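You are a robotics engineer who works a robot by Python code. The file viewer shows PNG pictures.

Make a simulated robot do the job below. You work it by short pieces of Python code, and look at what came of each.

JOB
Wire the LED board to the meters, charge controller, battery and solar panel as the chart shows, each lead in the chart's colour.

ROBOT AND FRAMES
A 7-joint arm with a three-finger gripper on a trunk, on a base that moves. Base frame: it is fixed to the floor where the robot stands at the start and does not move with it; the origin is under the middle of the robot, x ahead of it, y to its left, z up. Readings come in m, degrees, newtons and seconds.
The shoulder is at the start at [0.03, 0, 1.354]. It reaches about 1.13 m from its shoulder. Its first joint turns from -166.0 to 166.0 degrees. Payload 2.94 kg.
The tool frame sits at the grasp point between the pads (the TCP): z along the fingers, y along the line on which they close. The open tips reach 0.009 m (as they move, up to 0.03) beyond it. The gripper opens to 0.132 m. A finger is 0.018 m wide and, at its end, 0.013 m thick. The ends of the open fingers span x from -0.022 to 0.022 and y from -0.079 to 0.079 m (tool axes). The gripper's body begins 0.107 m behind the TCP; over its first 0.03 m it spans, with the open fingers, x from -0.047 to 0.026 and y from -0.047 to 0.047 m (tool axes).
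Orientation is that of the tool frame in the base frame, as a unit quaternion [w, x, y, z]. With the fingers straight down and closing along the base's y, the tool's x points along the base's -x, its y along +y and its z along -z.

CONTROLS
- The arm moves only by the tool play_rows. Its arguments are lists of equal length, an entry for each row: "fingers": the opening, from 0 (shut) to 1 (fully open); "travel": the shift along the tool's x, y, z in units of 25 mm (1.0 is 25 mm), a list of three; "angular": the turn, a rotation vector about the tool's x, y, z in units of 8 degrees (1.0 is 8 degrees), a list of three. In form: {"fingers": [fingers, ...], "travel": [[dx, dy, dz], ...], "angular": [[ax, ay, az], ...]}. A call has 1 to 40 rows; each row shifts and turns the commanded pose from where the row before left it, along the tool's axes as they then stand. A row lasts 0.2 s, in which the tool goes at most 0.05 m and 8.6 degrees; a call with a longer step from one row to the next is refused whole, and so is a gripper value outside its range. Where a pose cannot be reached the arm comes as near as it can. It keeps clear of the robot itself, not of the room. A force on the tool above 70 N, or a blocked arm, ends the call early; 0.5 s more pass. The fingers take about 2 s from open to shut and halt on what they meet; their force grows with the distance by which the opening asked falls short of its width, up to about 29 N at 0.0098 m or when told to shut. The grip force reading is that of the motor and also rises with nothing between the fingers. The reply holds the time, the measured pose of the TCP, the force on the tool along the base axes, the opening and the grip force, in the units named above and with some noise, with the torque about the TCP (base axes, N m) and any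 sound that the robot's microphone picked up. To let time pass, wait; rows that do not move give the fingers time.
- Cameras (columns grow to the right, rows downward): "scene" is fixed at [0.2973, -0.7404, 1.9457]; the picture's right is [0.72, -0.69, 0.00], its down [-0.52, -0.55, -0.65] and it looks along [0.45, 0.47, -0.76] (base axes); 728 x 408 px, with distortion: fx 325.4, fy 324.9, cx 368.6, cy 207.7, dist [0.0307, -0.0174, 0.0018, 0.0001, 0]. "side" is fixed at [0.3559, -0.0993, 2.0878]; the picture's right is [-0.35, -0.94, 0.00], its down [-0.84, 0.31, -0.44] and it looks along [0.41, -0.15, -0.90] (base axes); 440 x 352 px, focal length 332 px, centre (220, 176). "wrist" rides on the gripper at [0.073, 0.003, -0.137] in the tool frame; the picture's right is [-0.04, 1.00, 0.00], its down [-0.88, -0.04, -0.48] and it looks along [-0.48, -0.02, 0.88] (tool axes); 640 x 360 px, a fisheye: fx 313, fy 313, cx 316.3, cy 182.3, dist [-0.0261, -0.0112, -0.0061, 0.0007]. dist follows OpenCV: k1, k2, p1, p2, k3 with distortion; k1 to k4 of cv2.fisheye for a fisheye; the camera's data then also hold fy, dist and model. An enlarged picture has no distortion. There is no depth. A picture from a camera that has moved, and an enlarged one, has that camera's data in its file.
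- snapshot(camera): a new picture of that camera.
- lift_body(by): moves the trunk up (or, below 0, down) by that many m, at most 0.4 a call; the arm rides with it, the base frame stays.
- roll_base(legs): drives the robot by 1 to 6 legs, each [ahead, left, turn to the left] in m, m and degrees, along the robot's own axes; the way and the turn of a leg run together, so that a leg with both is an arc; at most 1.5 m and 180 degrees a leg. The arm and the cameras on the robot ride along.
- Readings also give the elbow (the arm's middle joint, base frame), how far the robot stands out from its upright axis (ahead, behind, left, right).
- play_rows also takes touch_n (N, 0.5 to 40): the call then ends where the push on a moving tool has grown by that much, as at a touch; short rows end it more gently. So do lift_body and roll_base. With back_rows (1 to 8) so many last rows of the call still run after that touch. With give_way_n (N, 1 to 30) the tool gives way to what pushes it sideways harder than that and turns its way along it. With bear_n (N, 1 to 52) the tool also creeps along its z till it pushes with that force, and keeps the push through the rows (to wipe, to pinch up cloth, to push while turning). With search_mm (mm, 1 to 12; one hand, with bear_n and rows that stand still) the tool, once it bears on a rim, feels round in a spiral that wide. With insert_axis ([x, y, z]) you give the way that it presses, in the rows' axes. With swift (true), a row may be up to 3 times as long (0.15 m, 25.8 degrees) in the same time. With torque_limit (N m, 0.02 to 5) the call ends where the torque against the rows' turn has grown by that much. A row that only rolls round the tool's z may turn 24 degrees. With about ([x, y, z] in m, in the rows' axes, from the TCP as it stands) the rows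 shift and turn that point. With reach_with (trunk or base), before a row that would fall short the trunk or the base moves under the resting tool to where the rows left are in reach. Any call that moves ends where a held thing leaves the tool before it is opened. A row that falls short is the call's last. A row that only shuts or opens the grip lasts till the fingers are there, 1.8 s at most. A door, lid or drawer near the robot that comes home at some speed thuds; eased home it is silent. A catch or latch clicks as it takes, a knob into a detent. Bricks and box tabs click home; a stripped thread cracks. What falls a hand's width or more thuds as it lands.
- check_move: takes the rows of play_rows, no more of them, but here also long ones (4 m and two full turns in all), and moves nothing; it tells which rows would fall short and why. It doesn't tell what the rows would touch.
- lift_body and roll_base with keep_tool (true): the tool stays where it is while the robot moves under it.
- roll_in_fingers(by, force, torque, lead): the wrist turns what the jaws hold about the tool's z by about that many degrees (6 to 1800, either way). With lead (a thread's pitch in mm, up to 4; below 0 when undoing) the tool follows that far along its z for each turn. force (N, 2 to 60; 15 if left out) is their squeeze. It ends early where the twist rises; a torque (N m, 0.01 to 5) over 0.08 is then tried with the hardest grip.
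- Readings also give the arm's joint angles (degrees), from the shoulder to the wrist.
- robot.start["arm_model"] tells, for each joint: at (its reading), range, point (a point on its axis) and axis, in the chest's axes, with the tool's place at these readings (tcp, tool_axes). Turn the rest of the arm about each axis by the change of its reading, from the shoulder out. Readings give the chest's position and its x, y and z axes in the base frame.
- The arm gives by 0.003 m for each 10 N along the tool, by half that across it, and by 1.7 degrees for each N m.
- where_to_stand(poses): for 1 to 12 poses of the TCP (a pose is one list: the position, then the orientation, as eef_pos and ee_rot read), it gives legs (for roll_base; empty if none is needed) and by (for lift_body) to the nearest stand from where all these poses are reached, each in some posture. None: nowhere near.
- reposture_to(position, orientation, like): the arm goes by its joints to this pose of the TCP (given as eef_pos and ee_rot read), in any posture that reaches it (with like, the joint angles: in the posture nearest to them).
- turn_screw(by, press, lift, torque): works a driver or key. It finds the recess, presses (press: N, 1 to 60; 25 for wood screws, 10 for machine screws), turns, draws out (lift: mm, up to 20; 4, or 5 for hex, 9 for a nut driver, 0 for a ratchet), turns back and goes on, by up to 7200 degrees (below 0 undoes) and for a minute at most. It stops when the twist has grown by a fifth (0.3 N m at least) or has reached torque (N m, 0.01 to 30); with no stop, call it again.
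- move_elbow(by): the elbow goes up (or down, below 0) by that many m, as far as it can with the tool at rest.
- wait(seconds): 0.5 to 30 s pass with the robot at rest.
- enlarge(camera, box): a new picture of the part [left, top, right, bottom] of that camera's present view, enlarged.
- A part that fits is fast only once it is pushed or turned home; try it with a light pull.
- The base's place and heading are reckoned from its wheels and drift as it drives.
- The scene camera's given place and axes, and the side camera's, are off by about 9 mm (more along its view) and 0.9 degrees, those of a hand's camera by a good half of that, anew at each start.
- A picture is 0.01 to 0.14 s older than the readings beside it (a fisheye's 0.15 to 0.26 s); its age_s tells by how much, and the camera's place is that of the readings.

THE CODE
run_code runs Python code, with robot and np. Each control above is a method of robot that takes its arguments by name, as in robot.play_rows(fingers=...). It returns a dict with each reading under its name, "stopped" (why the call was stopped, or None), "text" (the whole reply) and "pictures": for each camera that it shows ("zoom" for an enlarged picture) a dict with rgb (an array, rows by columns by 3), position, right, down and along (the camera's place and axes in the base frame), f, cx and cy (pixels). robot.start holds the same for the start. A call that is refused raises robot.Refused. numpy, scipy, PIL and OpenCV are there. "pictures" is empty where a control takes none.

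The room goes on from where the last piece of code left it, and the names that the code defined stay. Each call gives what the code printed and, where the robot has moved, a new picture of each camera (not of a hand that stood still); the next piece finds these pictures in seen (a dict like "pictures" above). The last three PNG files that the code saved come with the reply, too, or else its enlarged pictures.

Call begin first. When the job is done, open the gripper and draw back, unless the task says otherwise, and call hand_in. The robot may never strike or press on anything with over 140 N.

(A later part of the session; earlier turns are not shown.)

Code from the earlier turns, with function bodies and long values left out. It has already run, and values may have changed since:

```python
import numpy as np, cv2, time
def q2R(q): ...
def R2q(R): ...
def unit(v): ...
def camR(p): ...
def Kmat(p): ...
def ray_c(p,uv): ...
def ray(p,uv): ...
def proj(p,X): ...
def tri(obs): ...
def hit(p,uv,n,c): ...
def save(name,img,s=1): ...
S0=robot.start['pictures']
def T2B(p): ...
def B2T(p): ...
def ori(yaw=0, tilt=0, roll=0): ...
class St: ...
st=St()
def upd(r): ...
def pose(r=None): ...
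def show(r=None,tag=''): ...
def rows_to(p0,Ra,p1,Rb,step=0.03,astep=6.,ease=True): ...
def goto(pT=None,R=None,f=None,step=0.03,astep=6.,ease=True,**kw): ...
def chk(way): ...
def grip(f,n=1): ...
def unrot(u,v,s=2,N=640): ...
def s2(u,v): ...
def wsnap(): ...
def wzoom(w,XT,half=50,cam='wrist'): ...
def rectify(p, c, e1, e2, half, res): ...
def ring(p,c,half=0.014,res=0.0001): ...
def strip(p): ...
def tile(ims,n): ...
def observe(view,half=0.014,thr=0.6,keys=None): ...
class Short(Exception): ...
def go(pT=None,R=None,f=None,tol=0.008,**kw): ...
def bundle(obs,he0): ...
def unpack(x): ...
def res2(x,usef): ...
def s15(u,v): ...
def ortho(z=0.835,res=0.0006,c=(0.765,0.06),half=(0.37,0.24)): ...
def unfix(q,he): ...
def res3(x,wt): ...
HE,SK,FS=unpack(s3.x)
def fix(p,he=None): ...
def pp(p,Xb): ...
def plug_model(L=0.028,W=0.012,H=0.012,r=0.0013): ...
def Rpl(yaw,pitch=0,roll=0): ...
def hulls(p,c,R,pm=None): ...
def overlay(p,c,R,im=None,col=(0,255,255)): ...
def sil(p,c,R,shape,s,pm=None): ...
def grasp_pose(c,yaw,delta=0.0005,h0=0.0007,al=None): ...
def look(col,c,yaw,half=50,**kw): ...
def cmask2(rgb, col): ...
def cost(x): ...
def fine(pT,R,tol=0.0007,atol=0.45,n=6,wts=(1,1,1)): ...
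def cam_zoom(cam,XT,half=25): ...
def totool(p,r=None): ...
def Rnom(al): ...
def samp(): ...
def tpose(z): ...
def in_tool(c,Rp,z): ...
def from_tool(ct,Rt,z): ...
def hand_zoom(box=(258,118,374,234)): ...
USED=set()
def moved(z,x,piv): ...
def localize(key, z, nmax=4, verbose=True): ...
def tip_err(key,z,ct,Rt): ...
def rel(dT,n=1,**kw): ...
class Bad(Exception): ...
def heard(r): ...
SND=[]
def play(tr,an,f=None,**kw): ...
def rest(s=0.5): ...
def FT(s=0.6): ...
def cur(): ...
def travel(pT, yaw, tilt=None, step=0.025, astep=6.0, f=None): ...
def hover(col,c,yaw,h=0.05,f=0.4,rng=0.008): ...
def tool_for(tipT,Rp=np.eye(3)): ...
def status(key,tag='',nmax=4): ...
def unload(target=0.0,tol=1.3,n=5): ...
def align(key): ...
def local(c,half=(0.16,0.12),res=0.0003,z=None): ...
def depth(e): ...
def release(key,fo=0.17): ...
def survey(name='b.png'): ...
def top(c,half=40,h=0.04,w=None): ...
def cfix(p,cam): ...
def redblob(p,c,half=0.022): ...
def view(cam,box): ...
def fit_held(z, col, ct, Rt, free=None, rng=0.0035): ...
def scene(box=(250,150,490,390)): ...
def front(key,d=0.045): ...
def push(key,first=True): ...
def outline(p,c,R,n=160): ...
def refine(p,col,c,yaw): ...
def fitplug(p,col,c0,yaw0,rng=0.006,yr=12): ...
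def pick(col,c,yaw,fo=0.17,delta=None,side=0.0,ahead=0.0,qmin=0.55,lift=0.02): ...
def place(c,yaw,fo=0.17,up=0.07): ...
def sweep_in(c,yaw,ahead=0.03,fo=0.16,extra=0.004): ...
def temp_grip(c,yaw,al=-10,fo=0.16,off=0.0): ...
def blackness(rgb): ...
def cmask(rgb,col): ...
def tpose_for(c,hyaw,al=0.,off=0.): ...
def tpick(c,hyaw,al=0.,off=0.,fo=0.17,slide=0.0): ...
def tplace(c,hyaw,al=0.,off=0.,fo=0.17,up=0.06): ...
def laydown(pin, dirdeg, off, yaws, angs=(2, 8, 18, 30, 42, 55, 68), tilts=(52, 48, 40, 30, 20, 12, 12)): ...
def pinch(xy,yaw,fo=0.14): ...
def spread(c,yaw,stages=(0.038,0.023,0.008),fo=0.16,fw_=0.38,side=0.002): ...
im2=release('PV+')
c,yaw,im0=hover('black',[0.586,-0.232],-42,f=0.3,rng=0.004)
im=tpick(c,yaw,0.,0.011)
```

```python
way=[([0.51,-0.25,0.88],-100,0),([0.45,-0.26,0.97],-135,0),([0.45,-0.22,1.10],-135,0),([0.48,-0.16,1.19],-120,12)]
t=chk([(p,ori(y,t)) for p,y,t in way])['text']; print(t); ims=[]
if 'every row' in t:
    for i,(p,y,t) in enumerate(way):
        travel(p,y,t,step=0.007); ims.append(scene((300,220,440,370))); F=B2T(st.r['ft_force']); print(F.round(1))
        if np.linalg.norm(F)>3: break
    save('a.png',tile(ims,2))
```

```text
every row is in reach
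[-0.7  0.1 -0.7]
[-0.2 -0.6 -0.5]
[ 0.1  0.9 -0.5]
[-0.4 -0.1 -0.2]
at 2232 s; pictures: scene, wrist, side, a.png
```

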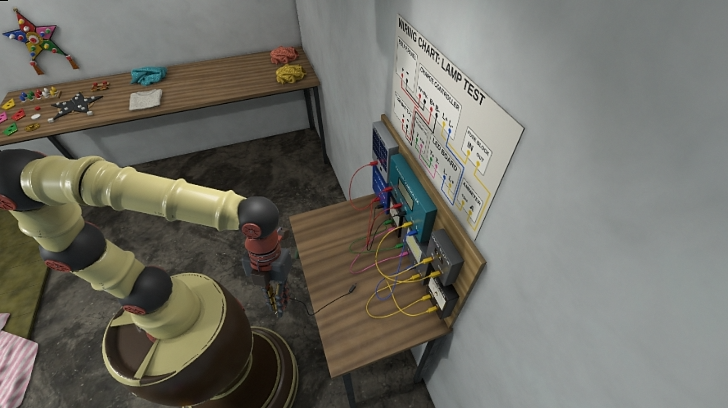

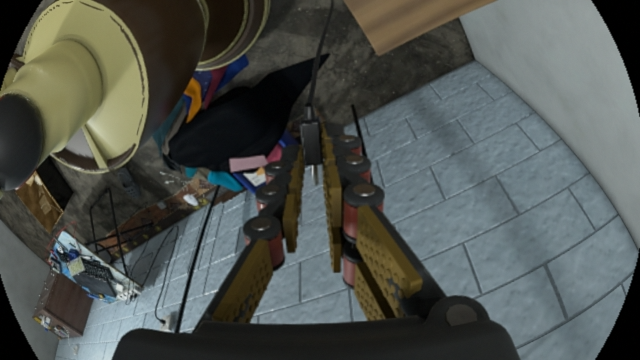

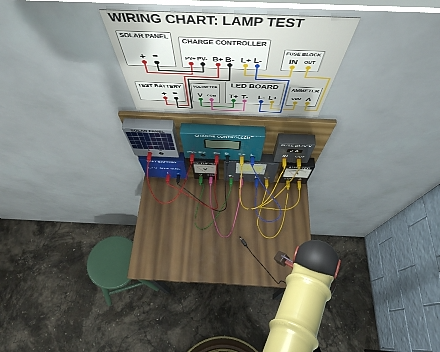

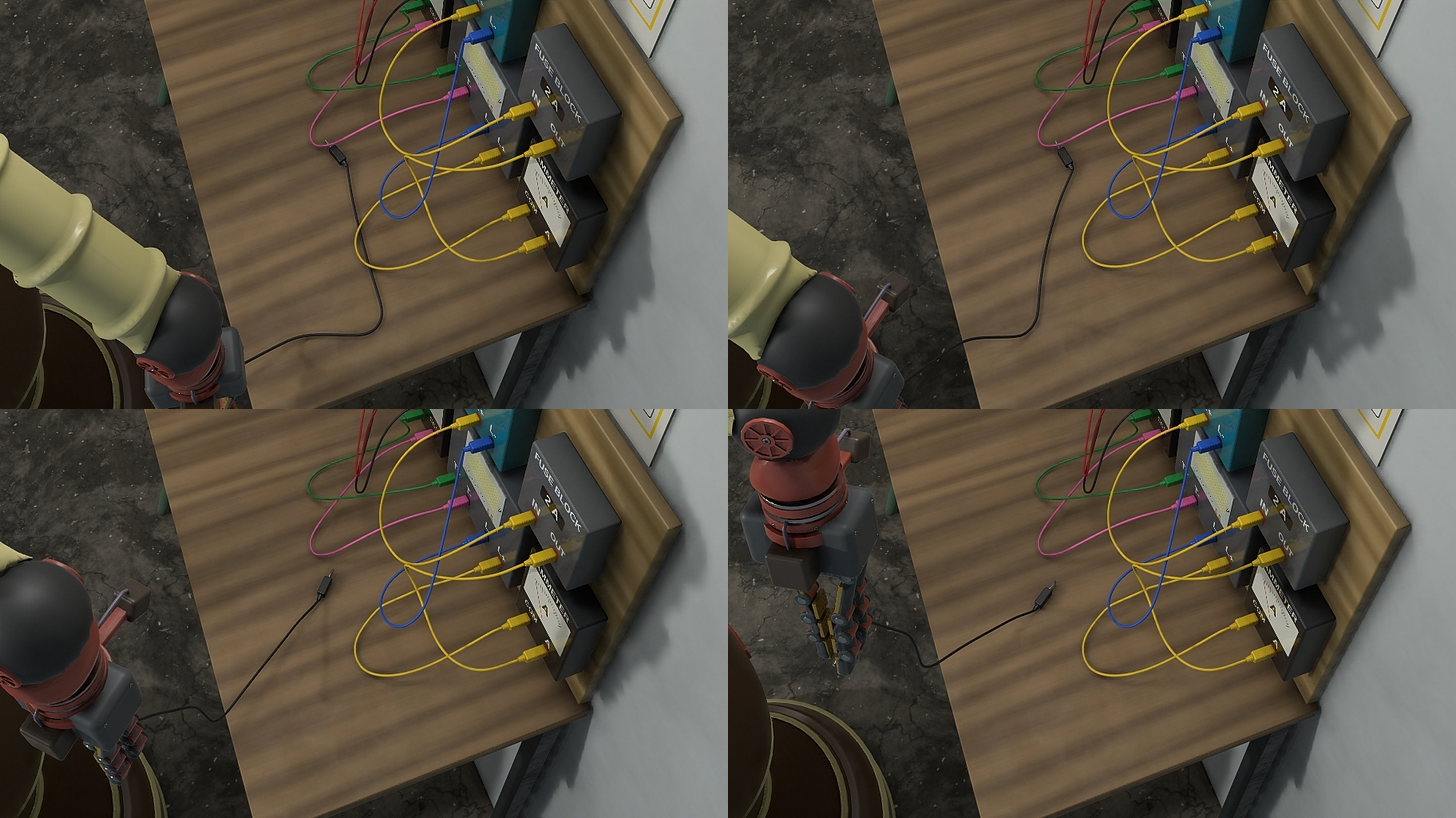

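```python
for p,y,t in [([0.53,-0.10,1.26],-70,30),([0.60,-0.07,1.32],-25,48),([0.635,-0.08,1.36],-15,52)]: travel(p,y,t,step=0.007)
rest(2); a=scene((290,220,430,370))
laydown([0.62,-0.09],88,np.array([-0.02,0.01,-0.487]),yaws=(-15,-5,10,35,60,80,88),tilts=(52,48,40,30,20,8,0))
travel([0.635,0.39,0.89],88,0,step=0.01)
tplace([0.635,0.385],88,0.,0.011)
save('b.png',tile([a,scene((270,170,430,350))],2))
c,yaw,im0=hover('black',[0.635,0.385],88,f=0.26,rng=0.006); save('a.png',im0)
```

```text
plug black [0.635  0.384  0.8057] 89.0 fill 0.873
at 2282 s; pictures: scene, wrist, side, b.png, a.png
```

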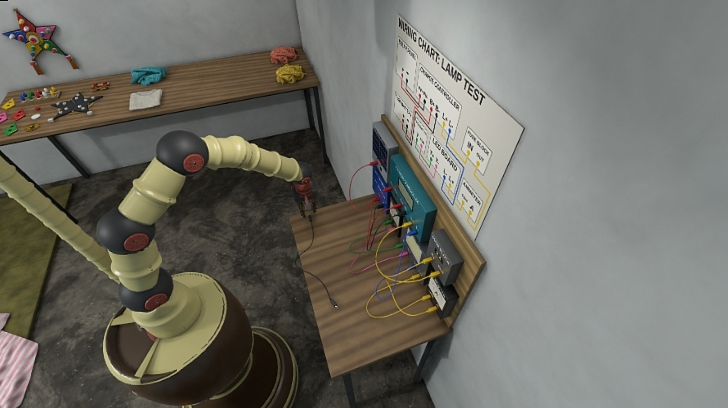

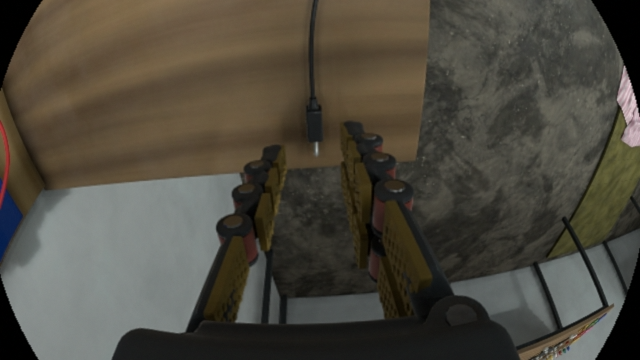

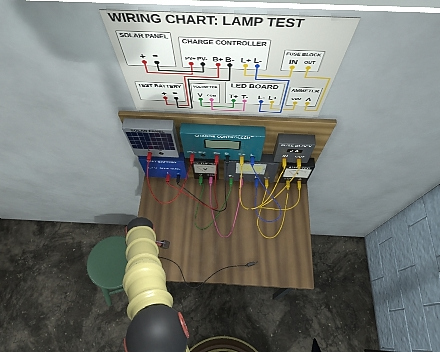

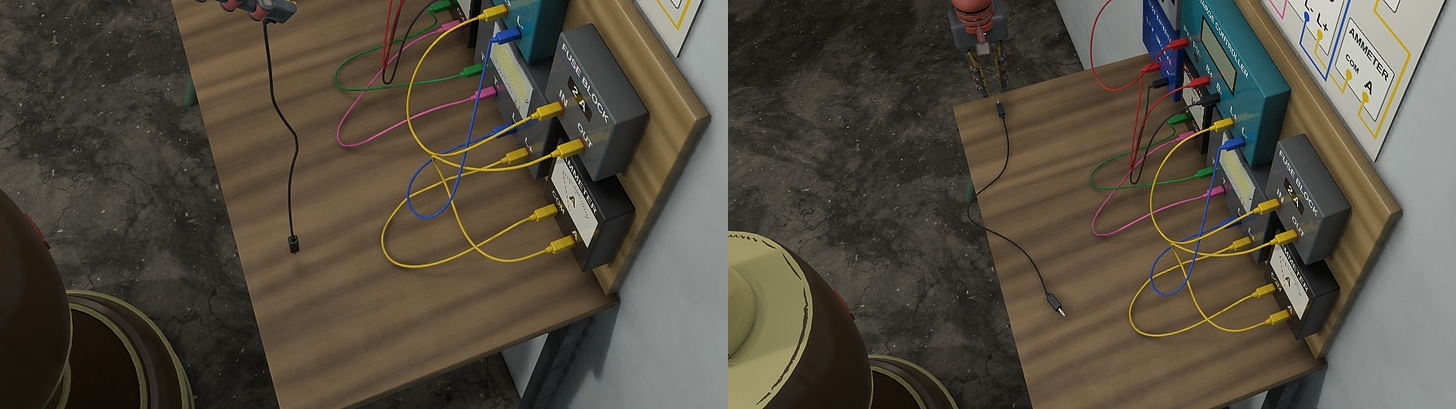

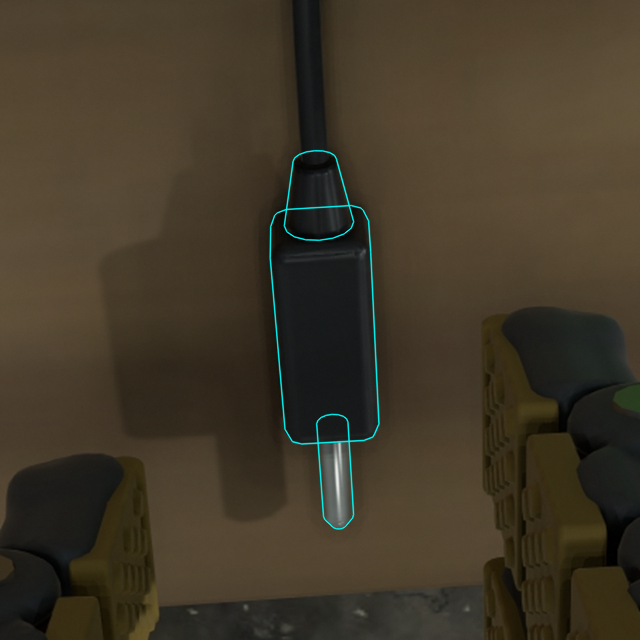

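```python
im=pick('black',c,yaw,qmin=0.33,delta=0.0021); save('a.png',im)
travel([0.65,0.44,0.93],80,step=0.01)
travel([0.65,0.49,1.07],70,step=0.01); a=scene((270,150,430,330))
travel([0.77,0.39,1.125],30,step=0.01)
travel(front('S-')+[-0.015,0,0.012],0,step=0.01)
save('b.png',tile([a,scene((270,130,430,310))],2))
im=align('S-'); save('c.png',im)
```

```text
at table: along 2.1 across 0.1 dz -0.9 eefz 0.8333 fit 0.60
at table: along -0.4 across 0.4 dz -1.1 eefz 0.8331 fit 0.60
gap 0.0122 grip 28.7 F [-0.   0.3 -0.3]
held [-0.0095 -0.0001  0.0304] [0.2 0. ] 1.76 gap 0.0122
in hand [0.2 0. ] 1.2
far tip [-16.8  -1.1   3.6] ang [-0.1  0.1  0.1] F [-0.1 -0.  -0.4] Tq [ 0.02 -0.01  0.01] gap 0.0122
near tip [-3.5  1.3  0. ] ang [-0.1 -0.1  0.1] F [-0.4  0.  -0.5] Tq [0.01 0.01 0.02] gap 0.0122
near tip [-4.4 -0.1  0.4] ang [-0.1 -0.1  0.1] F [-1.3 -0.1 -0.1] Tq [ 0.01 -0.01 -0.03] gap 0.0122
at 2317 s; pictures: scene, wrist, side, a.png, b.png, c.png
```

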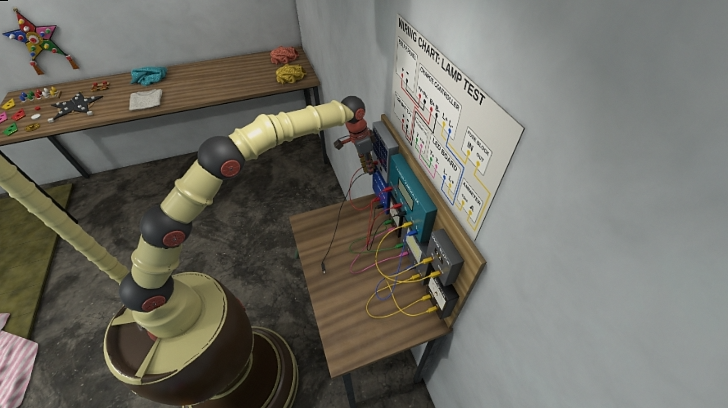

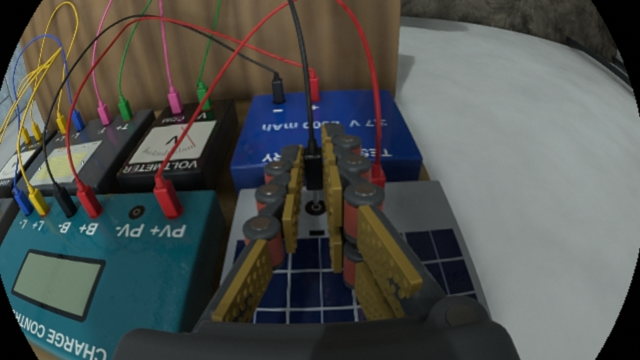

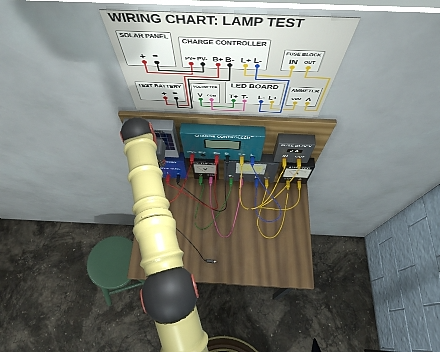

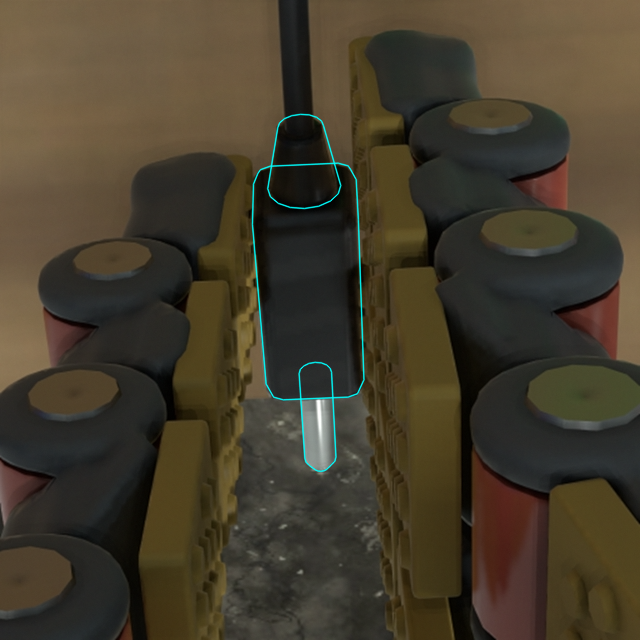

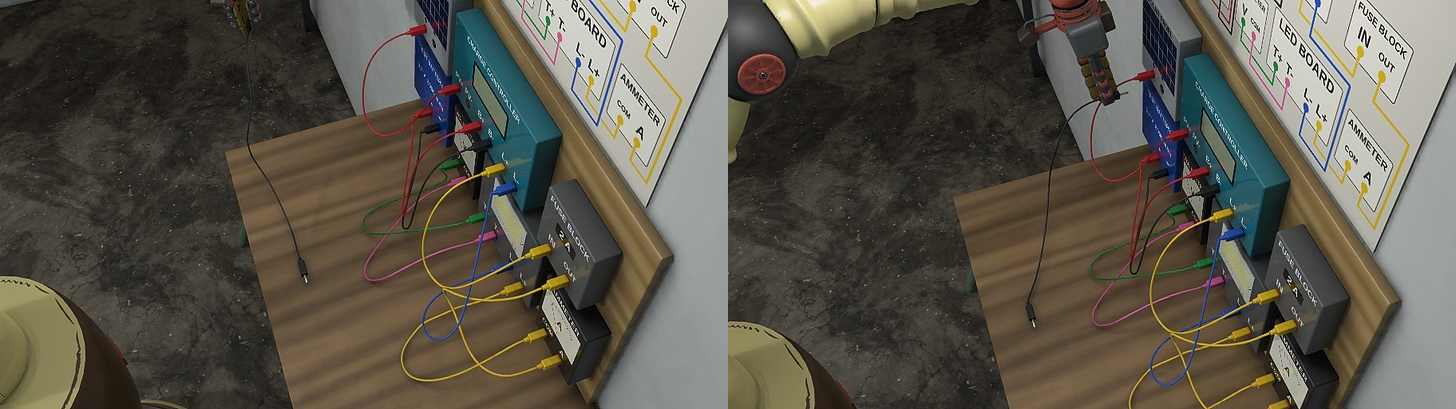

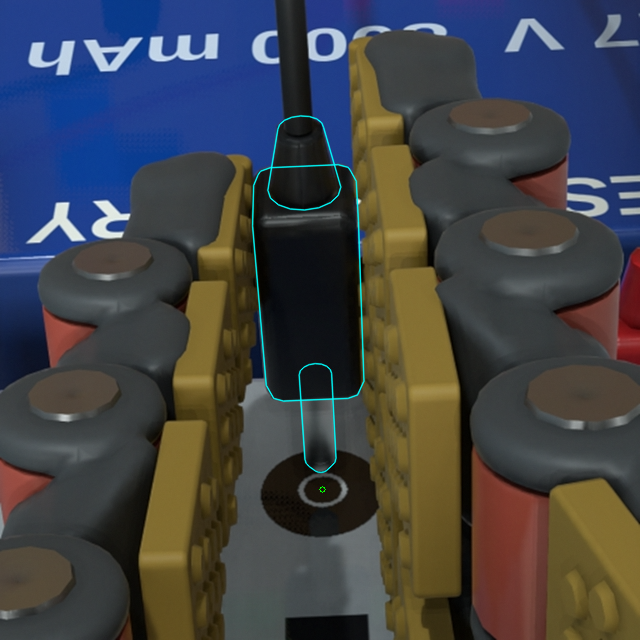

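```python
im=push('S-'); im2=release('S-'); save('a.png',tile([im,im2],2))
travel([0.80,0.29,1.18],0,12)
travel([0.64,0.12,1.10],-60,12,f=0.3); travel([0.635,0.13,0.98],-100,12); rest()
save('b.png',local([0.635,0.12],0.07,0.0002))
```

```text
enter tip [ 2.6 -0.1 -0.3] ang [-0.2  0.1 -0. ] F [-2.  -0.5  2.2] Tq [-0.03 -0.09  0.  ] gap 0.0122
enter tip [ 5.7 -1.  -0.4] ang [-0.1 -0.1  0.1] F [-2.3  1.  -0.8] Tq [0.03 0.06 0.02] gap 0.0122
   SOUND 2324.4 ['heard: snap']
seat tip [16.1 -0.2  0.1] ang [ 0.1 -0.9  0.1] F [-18.1   2.5   2.4] Tq [0.07 0.32 0.08] gap 0.0122
depth 16.2
pull tip [16.2 -0.4 -0. ] ang [-0.1  0.2  0.1] F [ 2.6 -0.7  0.2] Tq [-0.02 -0.11  0.01] gap 0.0122
at 2348 s; pictures: scene, wrist, side, a.png, b.png
```

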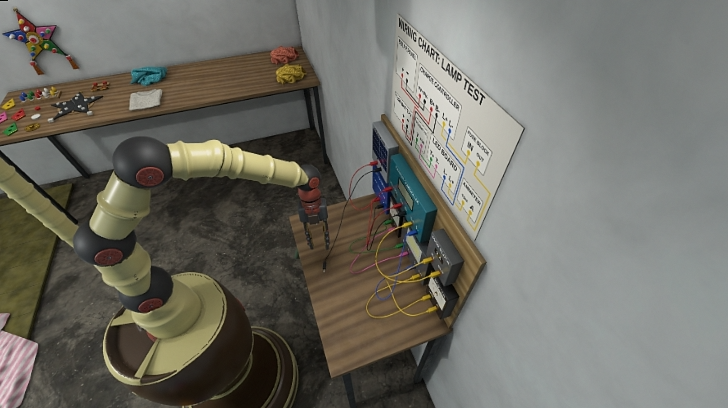

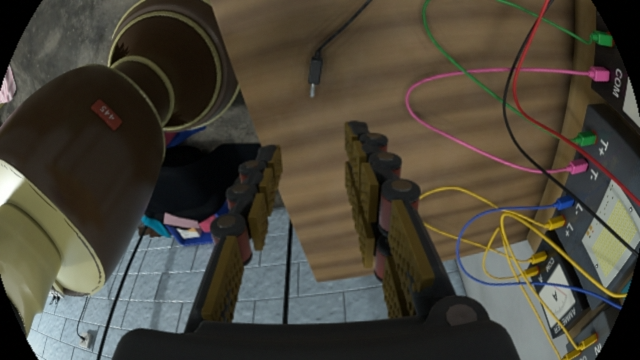

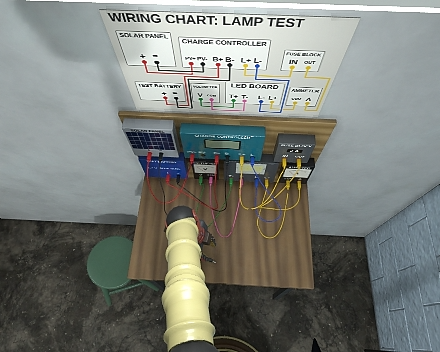

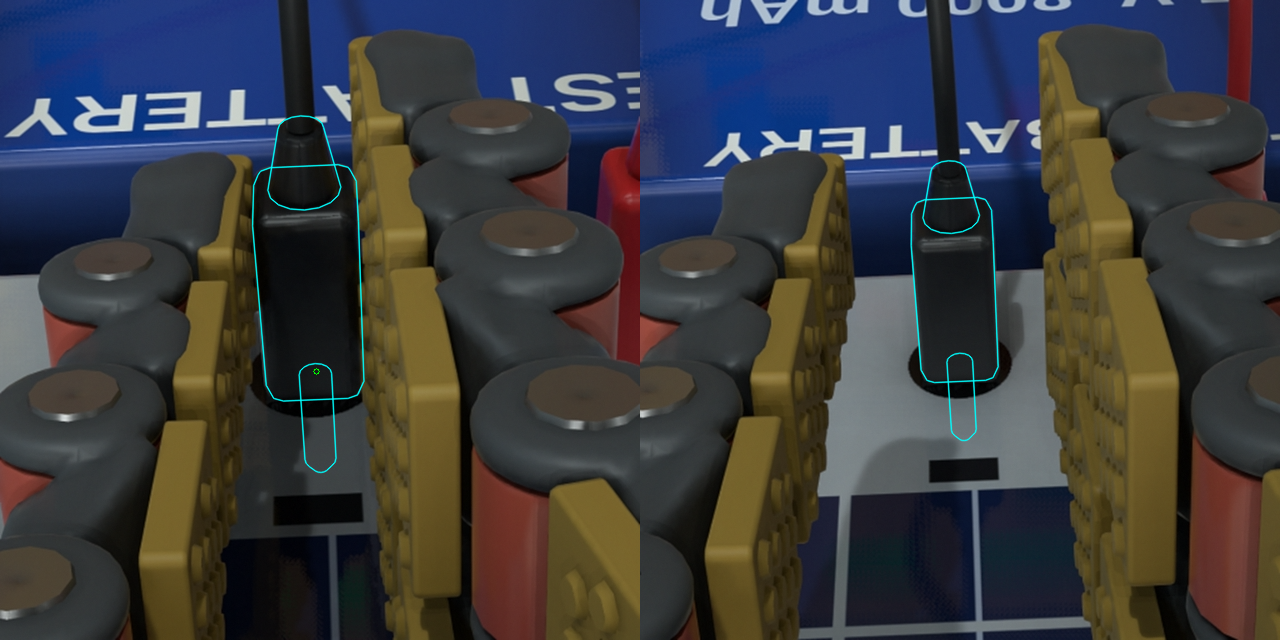

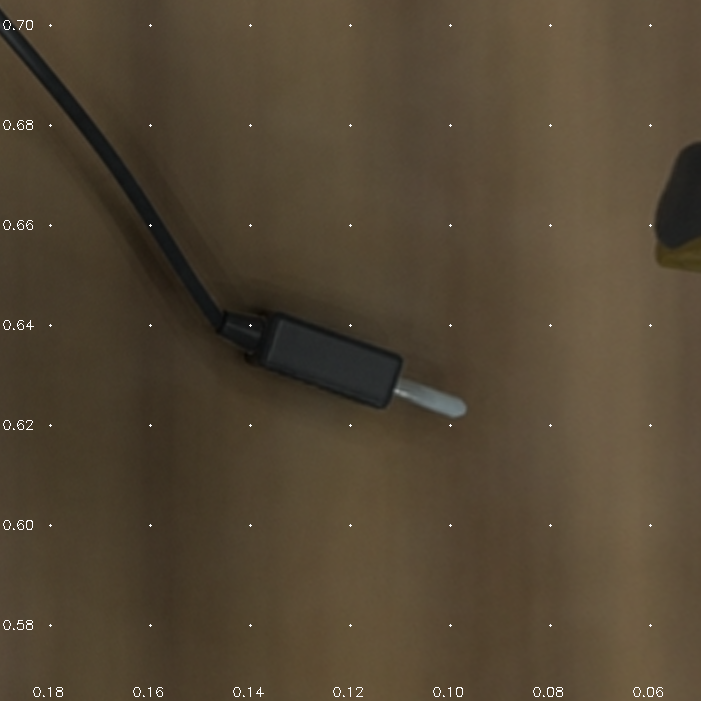

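```python
c,yaw,im0=hover('black',[0.633,0.125],-109,f=0.26,rng=0.004)
im=pick('black',c,yaw,fo=0.2,side=0.002,qmin=0.33,delta=0.002); save('a.png',tile([im0,im],2))
travel([0.65,0.12,1.05],-100,step=0.014)
travel([0.74,0.12,1.14],-30,step=0.012)
travel(front('PV-')+[-0.012,0,0.008],0,step=0.01)
save('b.png',scene((270,130,450,330)),1.3)
im=align('PV-'); save('c.png',im)
```

```text
plug black [0.6323 0.1251 0.8057] -109.9 fill 0.807
at table: along -0.6 across 0.2 dz 0.3 eefz 0.8329 fit 0.71
gap 0.0122 grip 28.4 F [ 0.1  0.4 -0.4]
held [-0.0107 -0.0001  0.0303] [1.5 0. ] 3.27 gap 0.0122
in hand [0.3 0. ] 1.29
far tip [-16.4   1.9   0.3] ang [0.3 0.  0. ] F [ 0.2  0.1 -0.2] Tq [-0.02 -0.01 -0.03] gap 0.0122
near tip [-3.1 -0.9 -1.3] ang [ 0.2  0.1 -0.1] F [ 0.3 -0.1 -0.8] Tq [ 0.   -0.01 -0.03] gap 0.0122
near tip [-2.6  0.5  1.2] ang [ 0.2 -0.  -0.1] F [-0.3 -0.7 -0.8] Tq [ 0.01 -0.01  0.01] gap 0.0122
near tip [-4.4  0.   1.2] ang [ 0.2 -0.  -0.1] F [-0.5  0.2 -0.2] Tq [ 0.02  0.02 -0.01] gap 0.0122
near tip [-4.5  0.3  1. ] ang [0.2 0.1 0. ] F [ 0.1 -0.4 -0.4] Tq [ 0.03 -0.02  0.03] gap 0.0122
at 2380 s; pictures: scene, wrist, side, a.png, b.png, c.png
```

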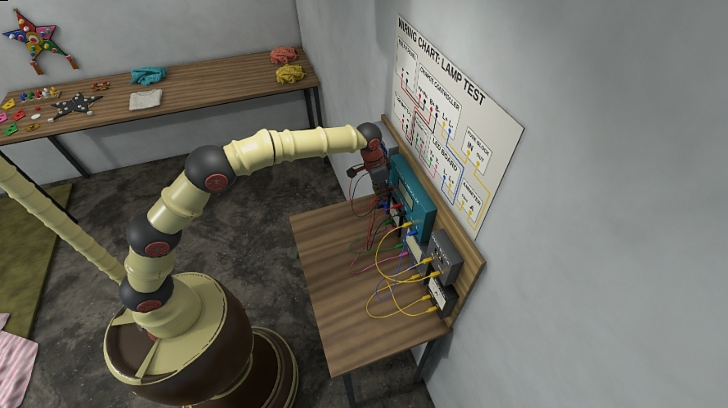

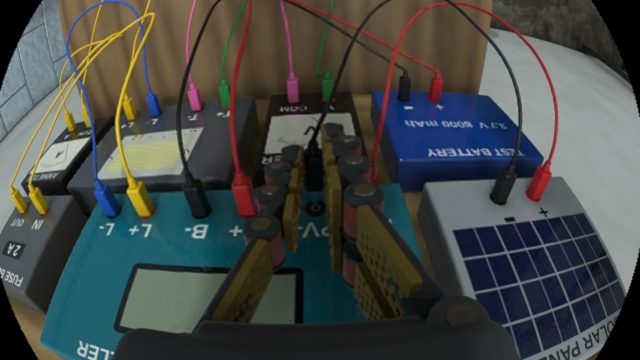

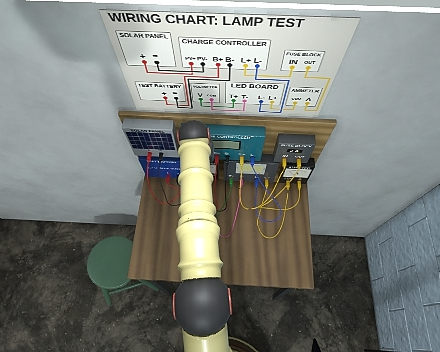

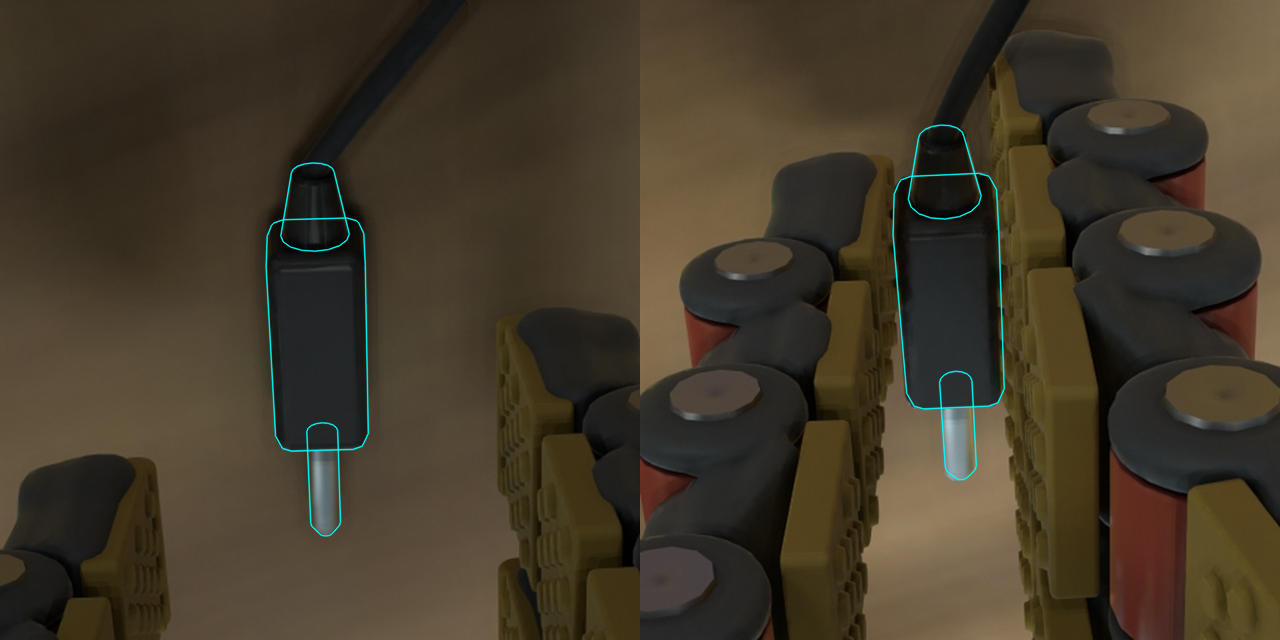

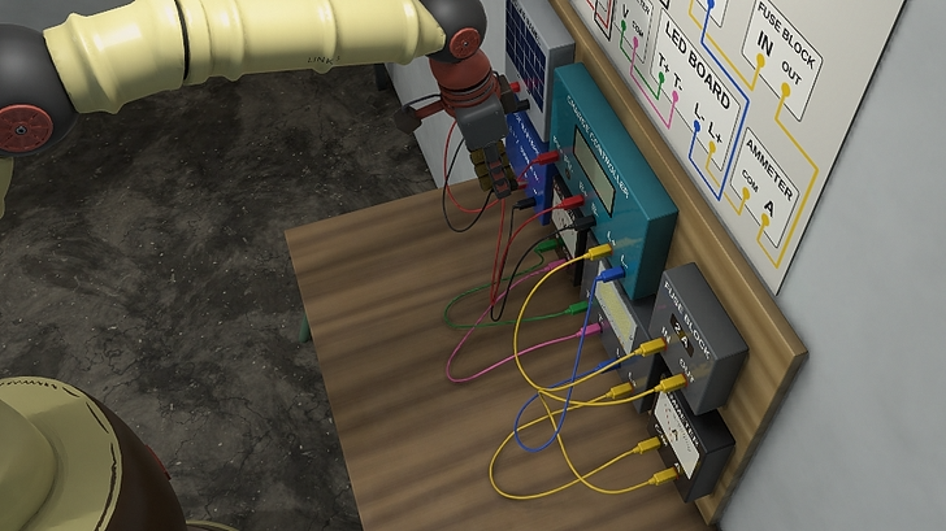

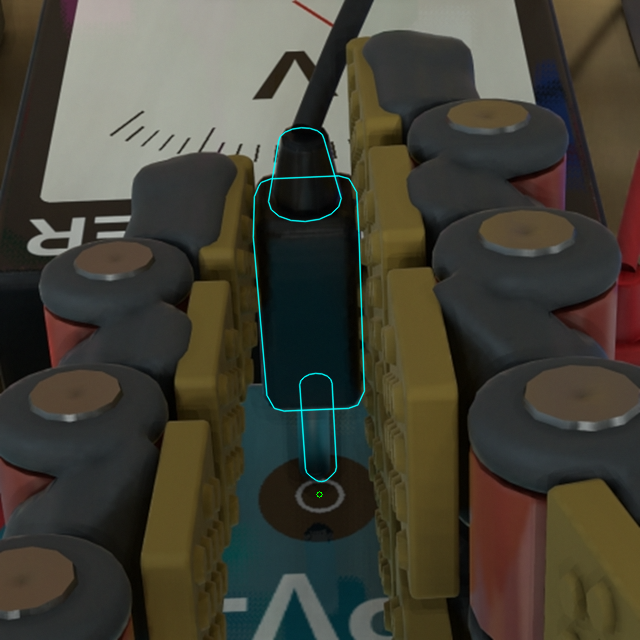

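```python
im=push('PV-'); im2=release('PV-'); save('a.png',tile([im,im2],2))
travel([0.80,0.15,1.18],0,12)
travel([0.62,0.08,1.20],0,45,f=1.0); rest(1)
save('b.png',wsnap()['rgb'],2); save('c.png',scene((320,110,500,350)),1.6)
```

```text
enter tip [3.6 2.1 0.9] ang [ 0.3 -0.3 -0. ] F [-2.1  1.1 -2.1] Tq [0.01 0.13 0.04] gap 0.0122
   SOUND 2389.1 ['heard: snap']
seat tip [16.8  0.7 -0. ] ang [ 0.1 -1.  -0.3] F [-18.7  -3.2   0.1] Tq [-0.04  0.44 -0.04] gap 0.0122
depth 16.8
pull tip [17.1  0.3 -0.4] ang [ 0.4  0.1 -0.1] F [3.  0.9 2.1] Tq [ 0.02 -0.07  0.06] gap 0.0122
at 2406 s; pictures: scene, wrist, side, a.png, b.png, c.png
```

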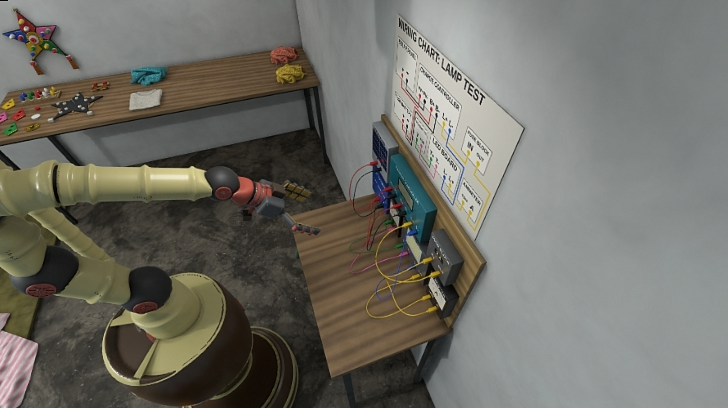

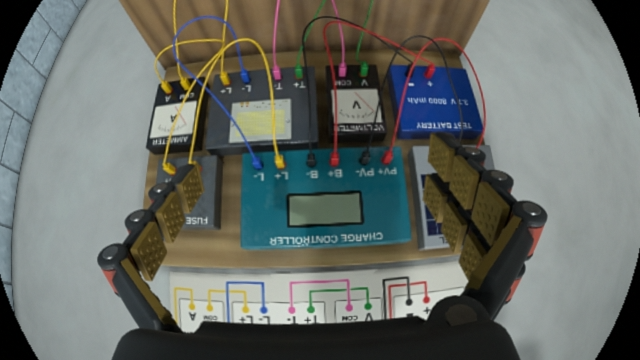

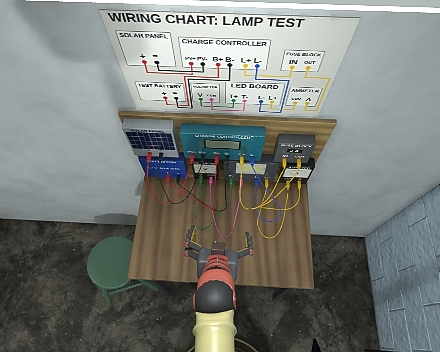

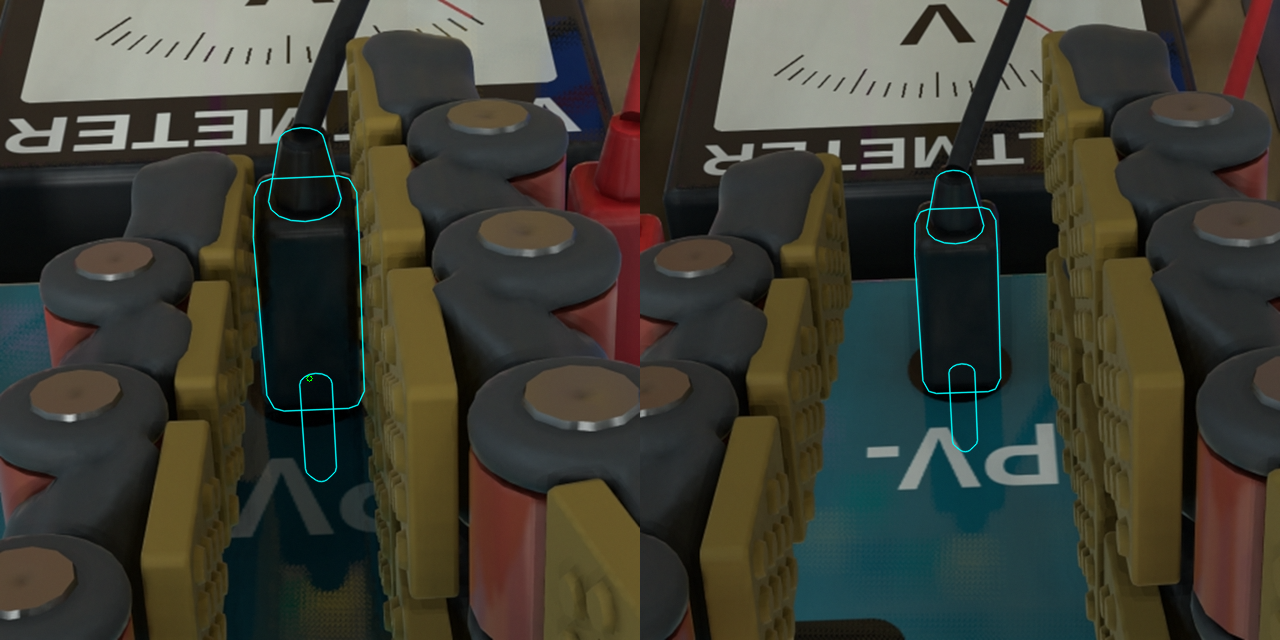

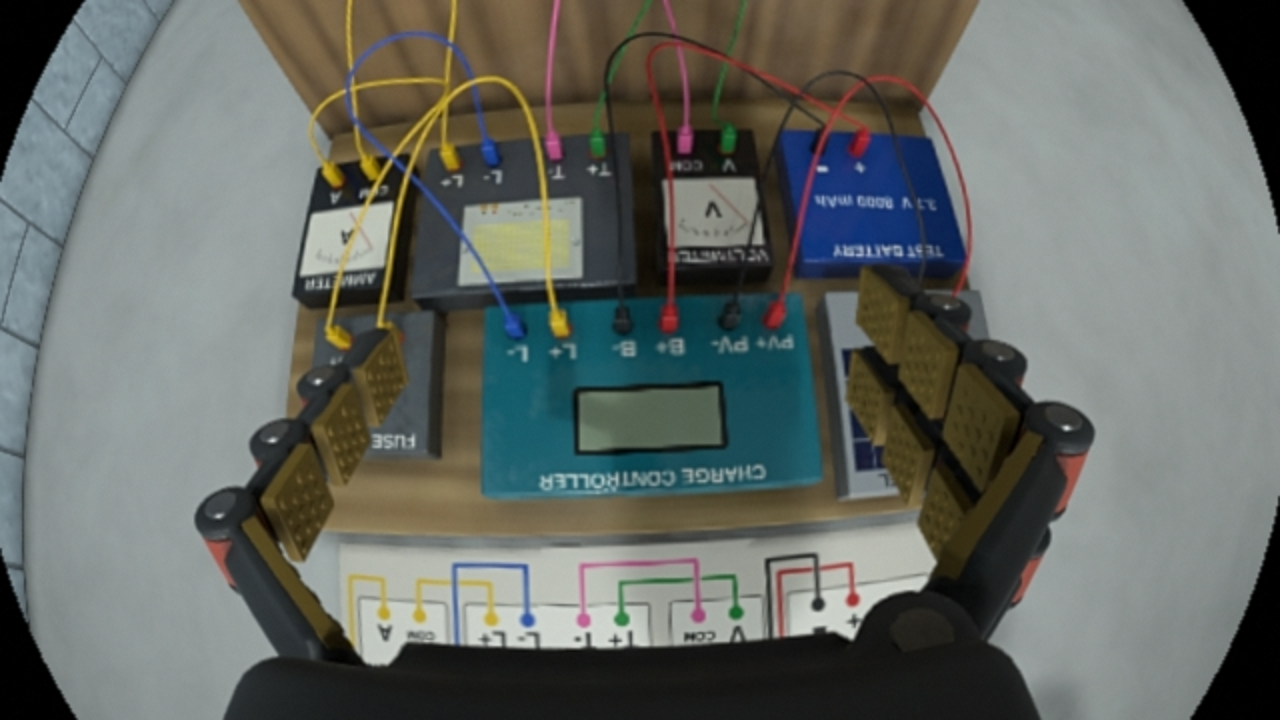

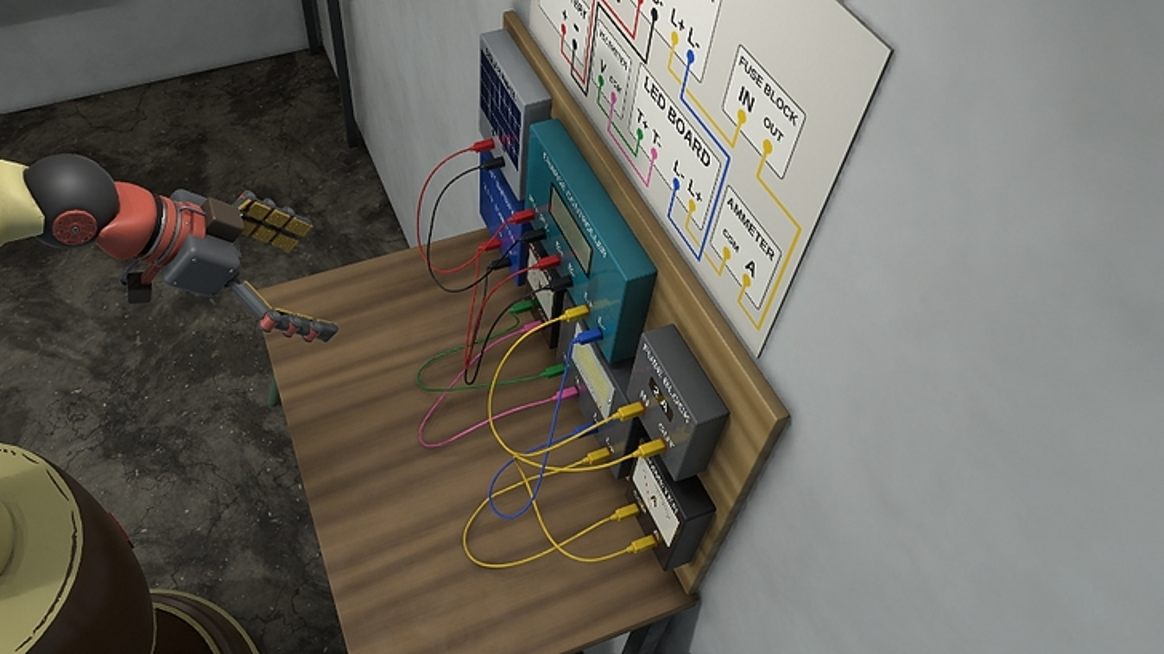

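```python
a=robot.enlarge(camera='side',box=[100,5,345,125])['pictures']['zoom']['rgb']
a1=robot.enlarge(camera='side',box=[105,22,235,120])['pictures']['zoom']['rgb']
a2=robot.enlarge(camera='side',box=[215,22,345,120])['pictures']['zoom']['rgb']
b1=robot.enlarge(camera='side',box=[130,140,255,245])['pictures']['zoom']['rgb']
b2=robot.enlarge(camera='side',box=[215,140,325,245])['pictures']['zoom']['rgb']
save('a.png',tile([a1,a2],2),1.7); save('b.png',tile([b1,b2],2),1.7)
ims=[]
for k in ['S+','S-','PV+','PV-','B+','B-','cL+','cL-','IN','OUT','bat+','bat-','V','vCOM','T+','T-','L-','L+','aCOM','A']:
    uv=proj(S0['scene'],T2B(SK[k]))
    z=view('scene',(int(uv[0]-34),int(uv[1]-24),int(uv[0]+34),int(uv[1]+24)))
    u=pp(z,T2B(SK[k]-[0.012,0,0]))[0]; h=55
    im=cv2.getRectSubPix(z['rgb'],(2*h,2*h),(float(u[0]),float(u[1]))); im=cv2.resize(im,(260,260),interpolation=cv2.INTER_CUBIC)
    cv2.putText(im,k,(5,22),0,0.7,(0,255,255),2); ims.append(im)
save('c.png',tile(ims,5))
```

```text
at 2406 s; pictures: a.png, b.png, c.png
```

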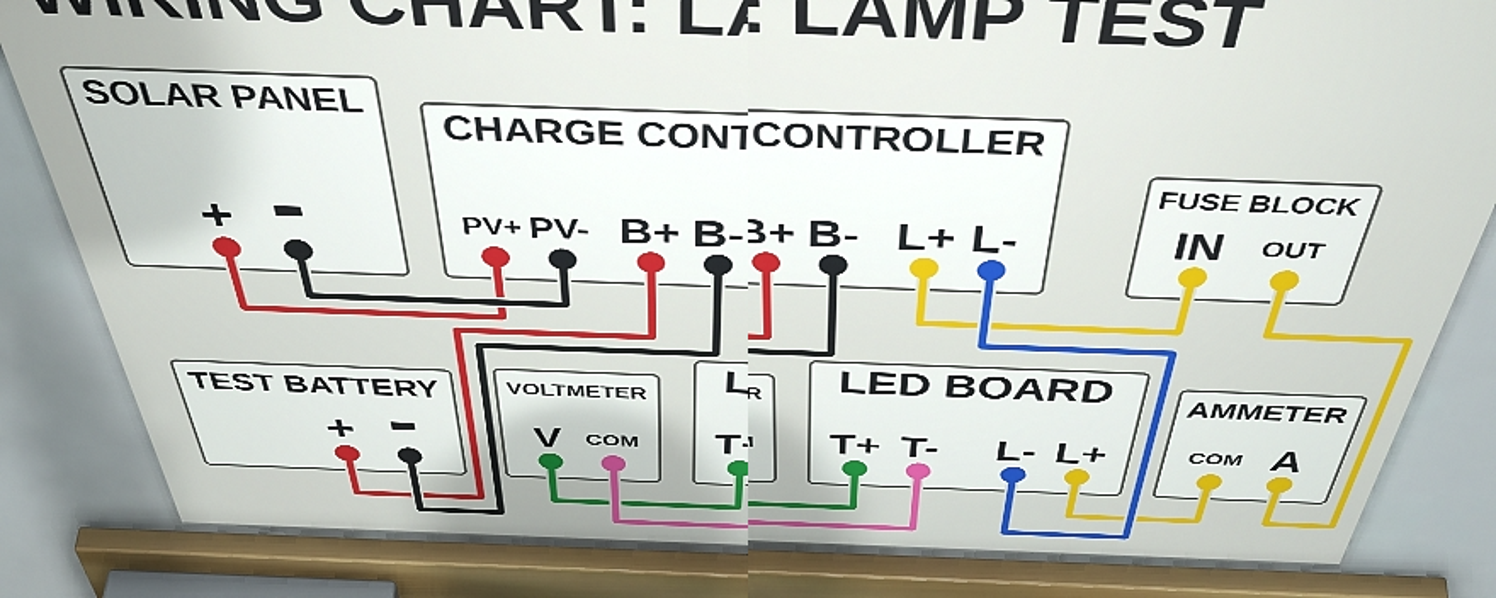

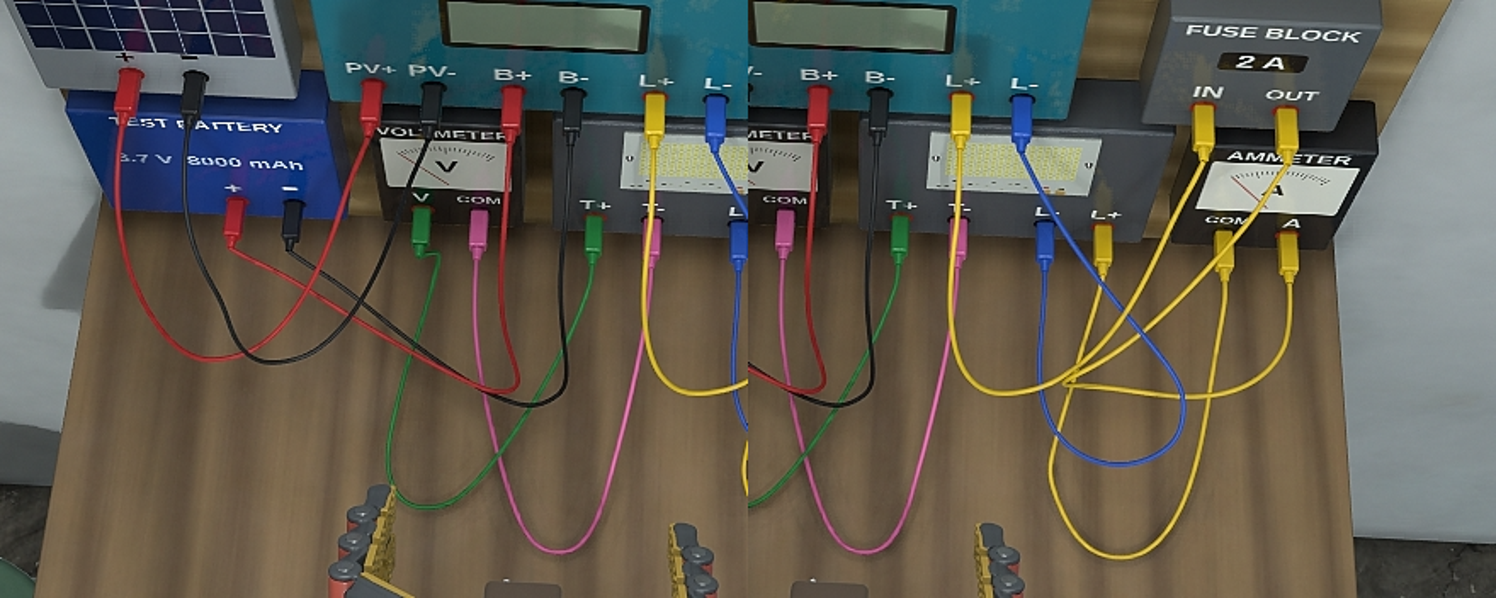

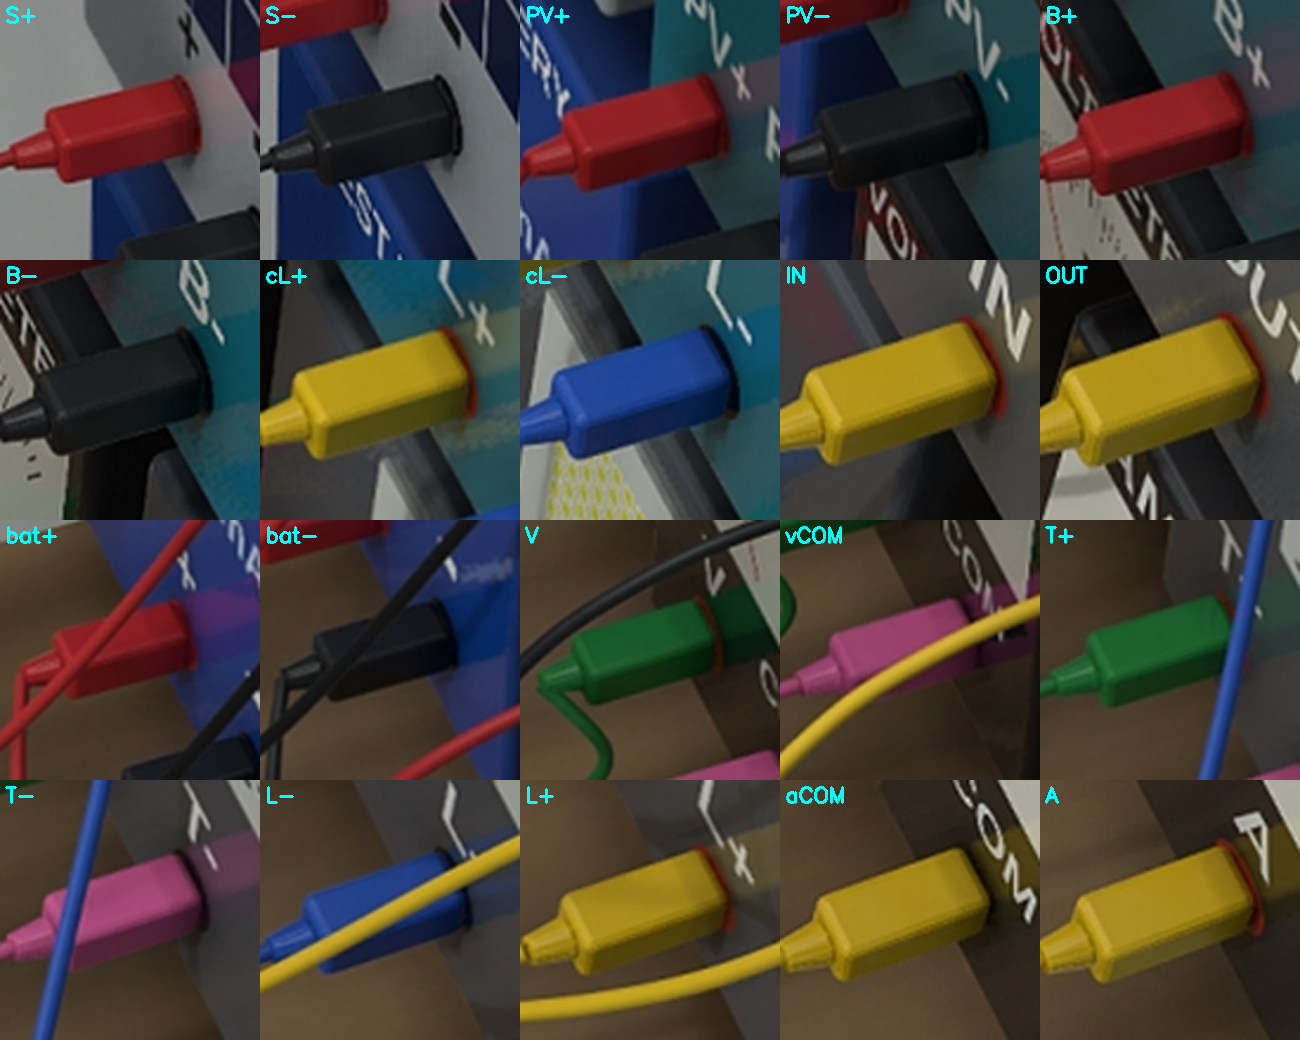

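```python
t=chk([([0.52,0.08,1.25],ori(0,45))])['text']; print(t)
if 'every row' in t: travel([0.52,0.08,1.25],0,45,f=1.0,step=0.015)
rest(4); show(); print(len(USED),SND[-3:]); save('c.png',scene((320,110,500,380)),1.6)
```

```text
every row is in reach
 t 2413.4 pT [0.5211 0.0826 1.2501] yaw/roll/tilt [ 0.  -0.2 45.1] FT [0.2 0.2 0.9] gap 0.1321 grip 0.1 stop None
20 [(2175.0, ['heard: snap']), (2324.4, ['heard: snap']), (2389.1, ['heard: snap'])]
at 2413 s; pictures: scene, wrist, side, c.png
```

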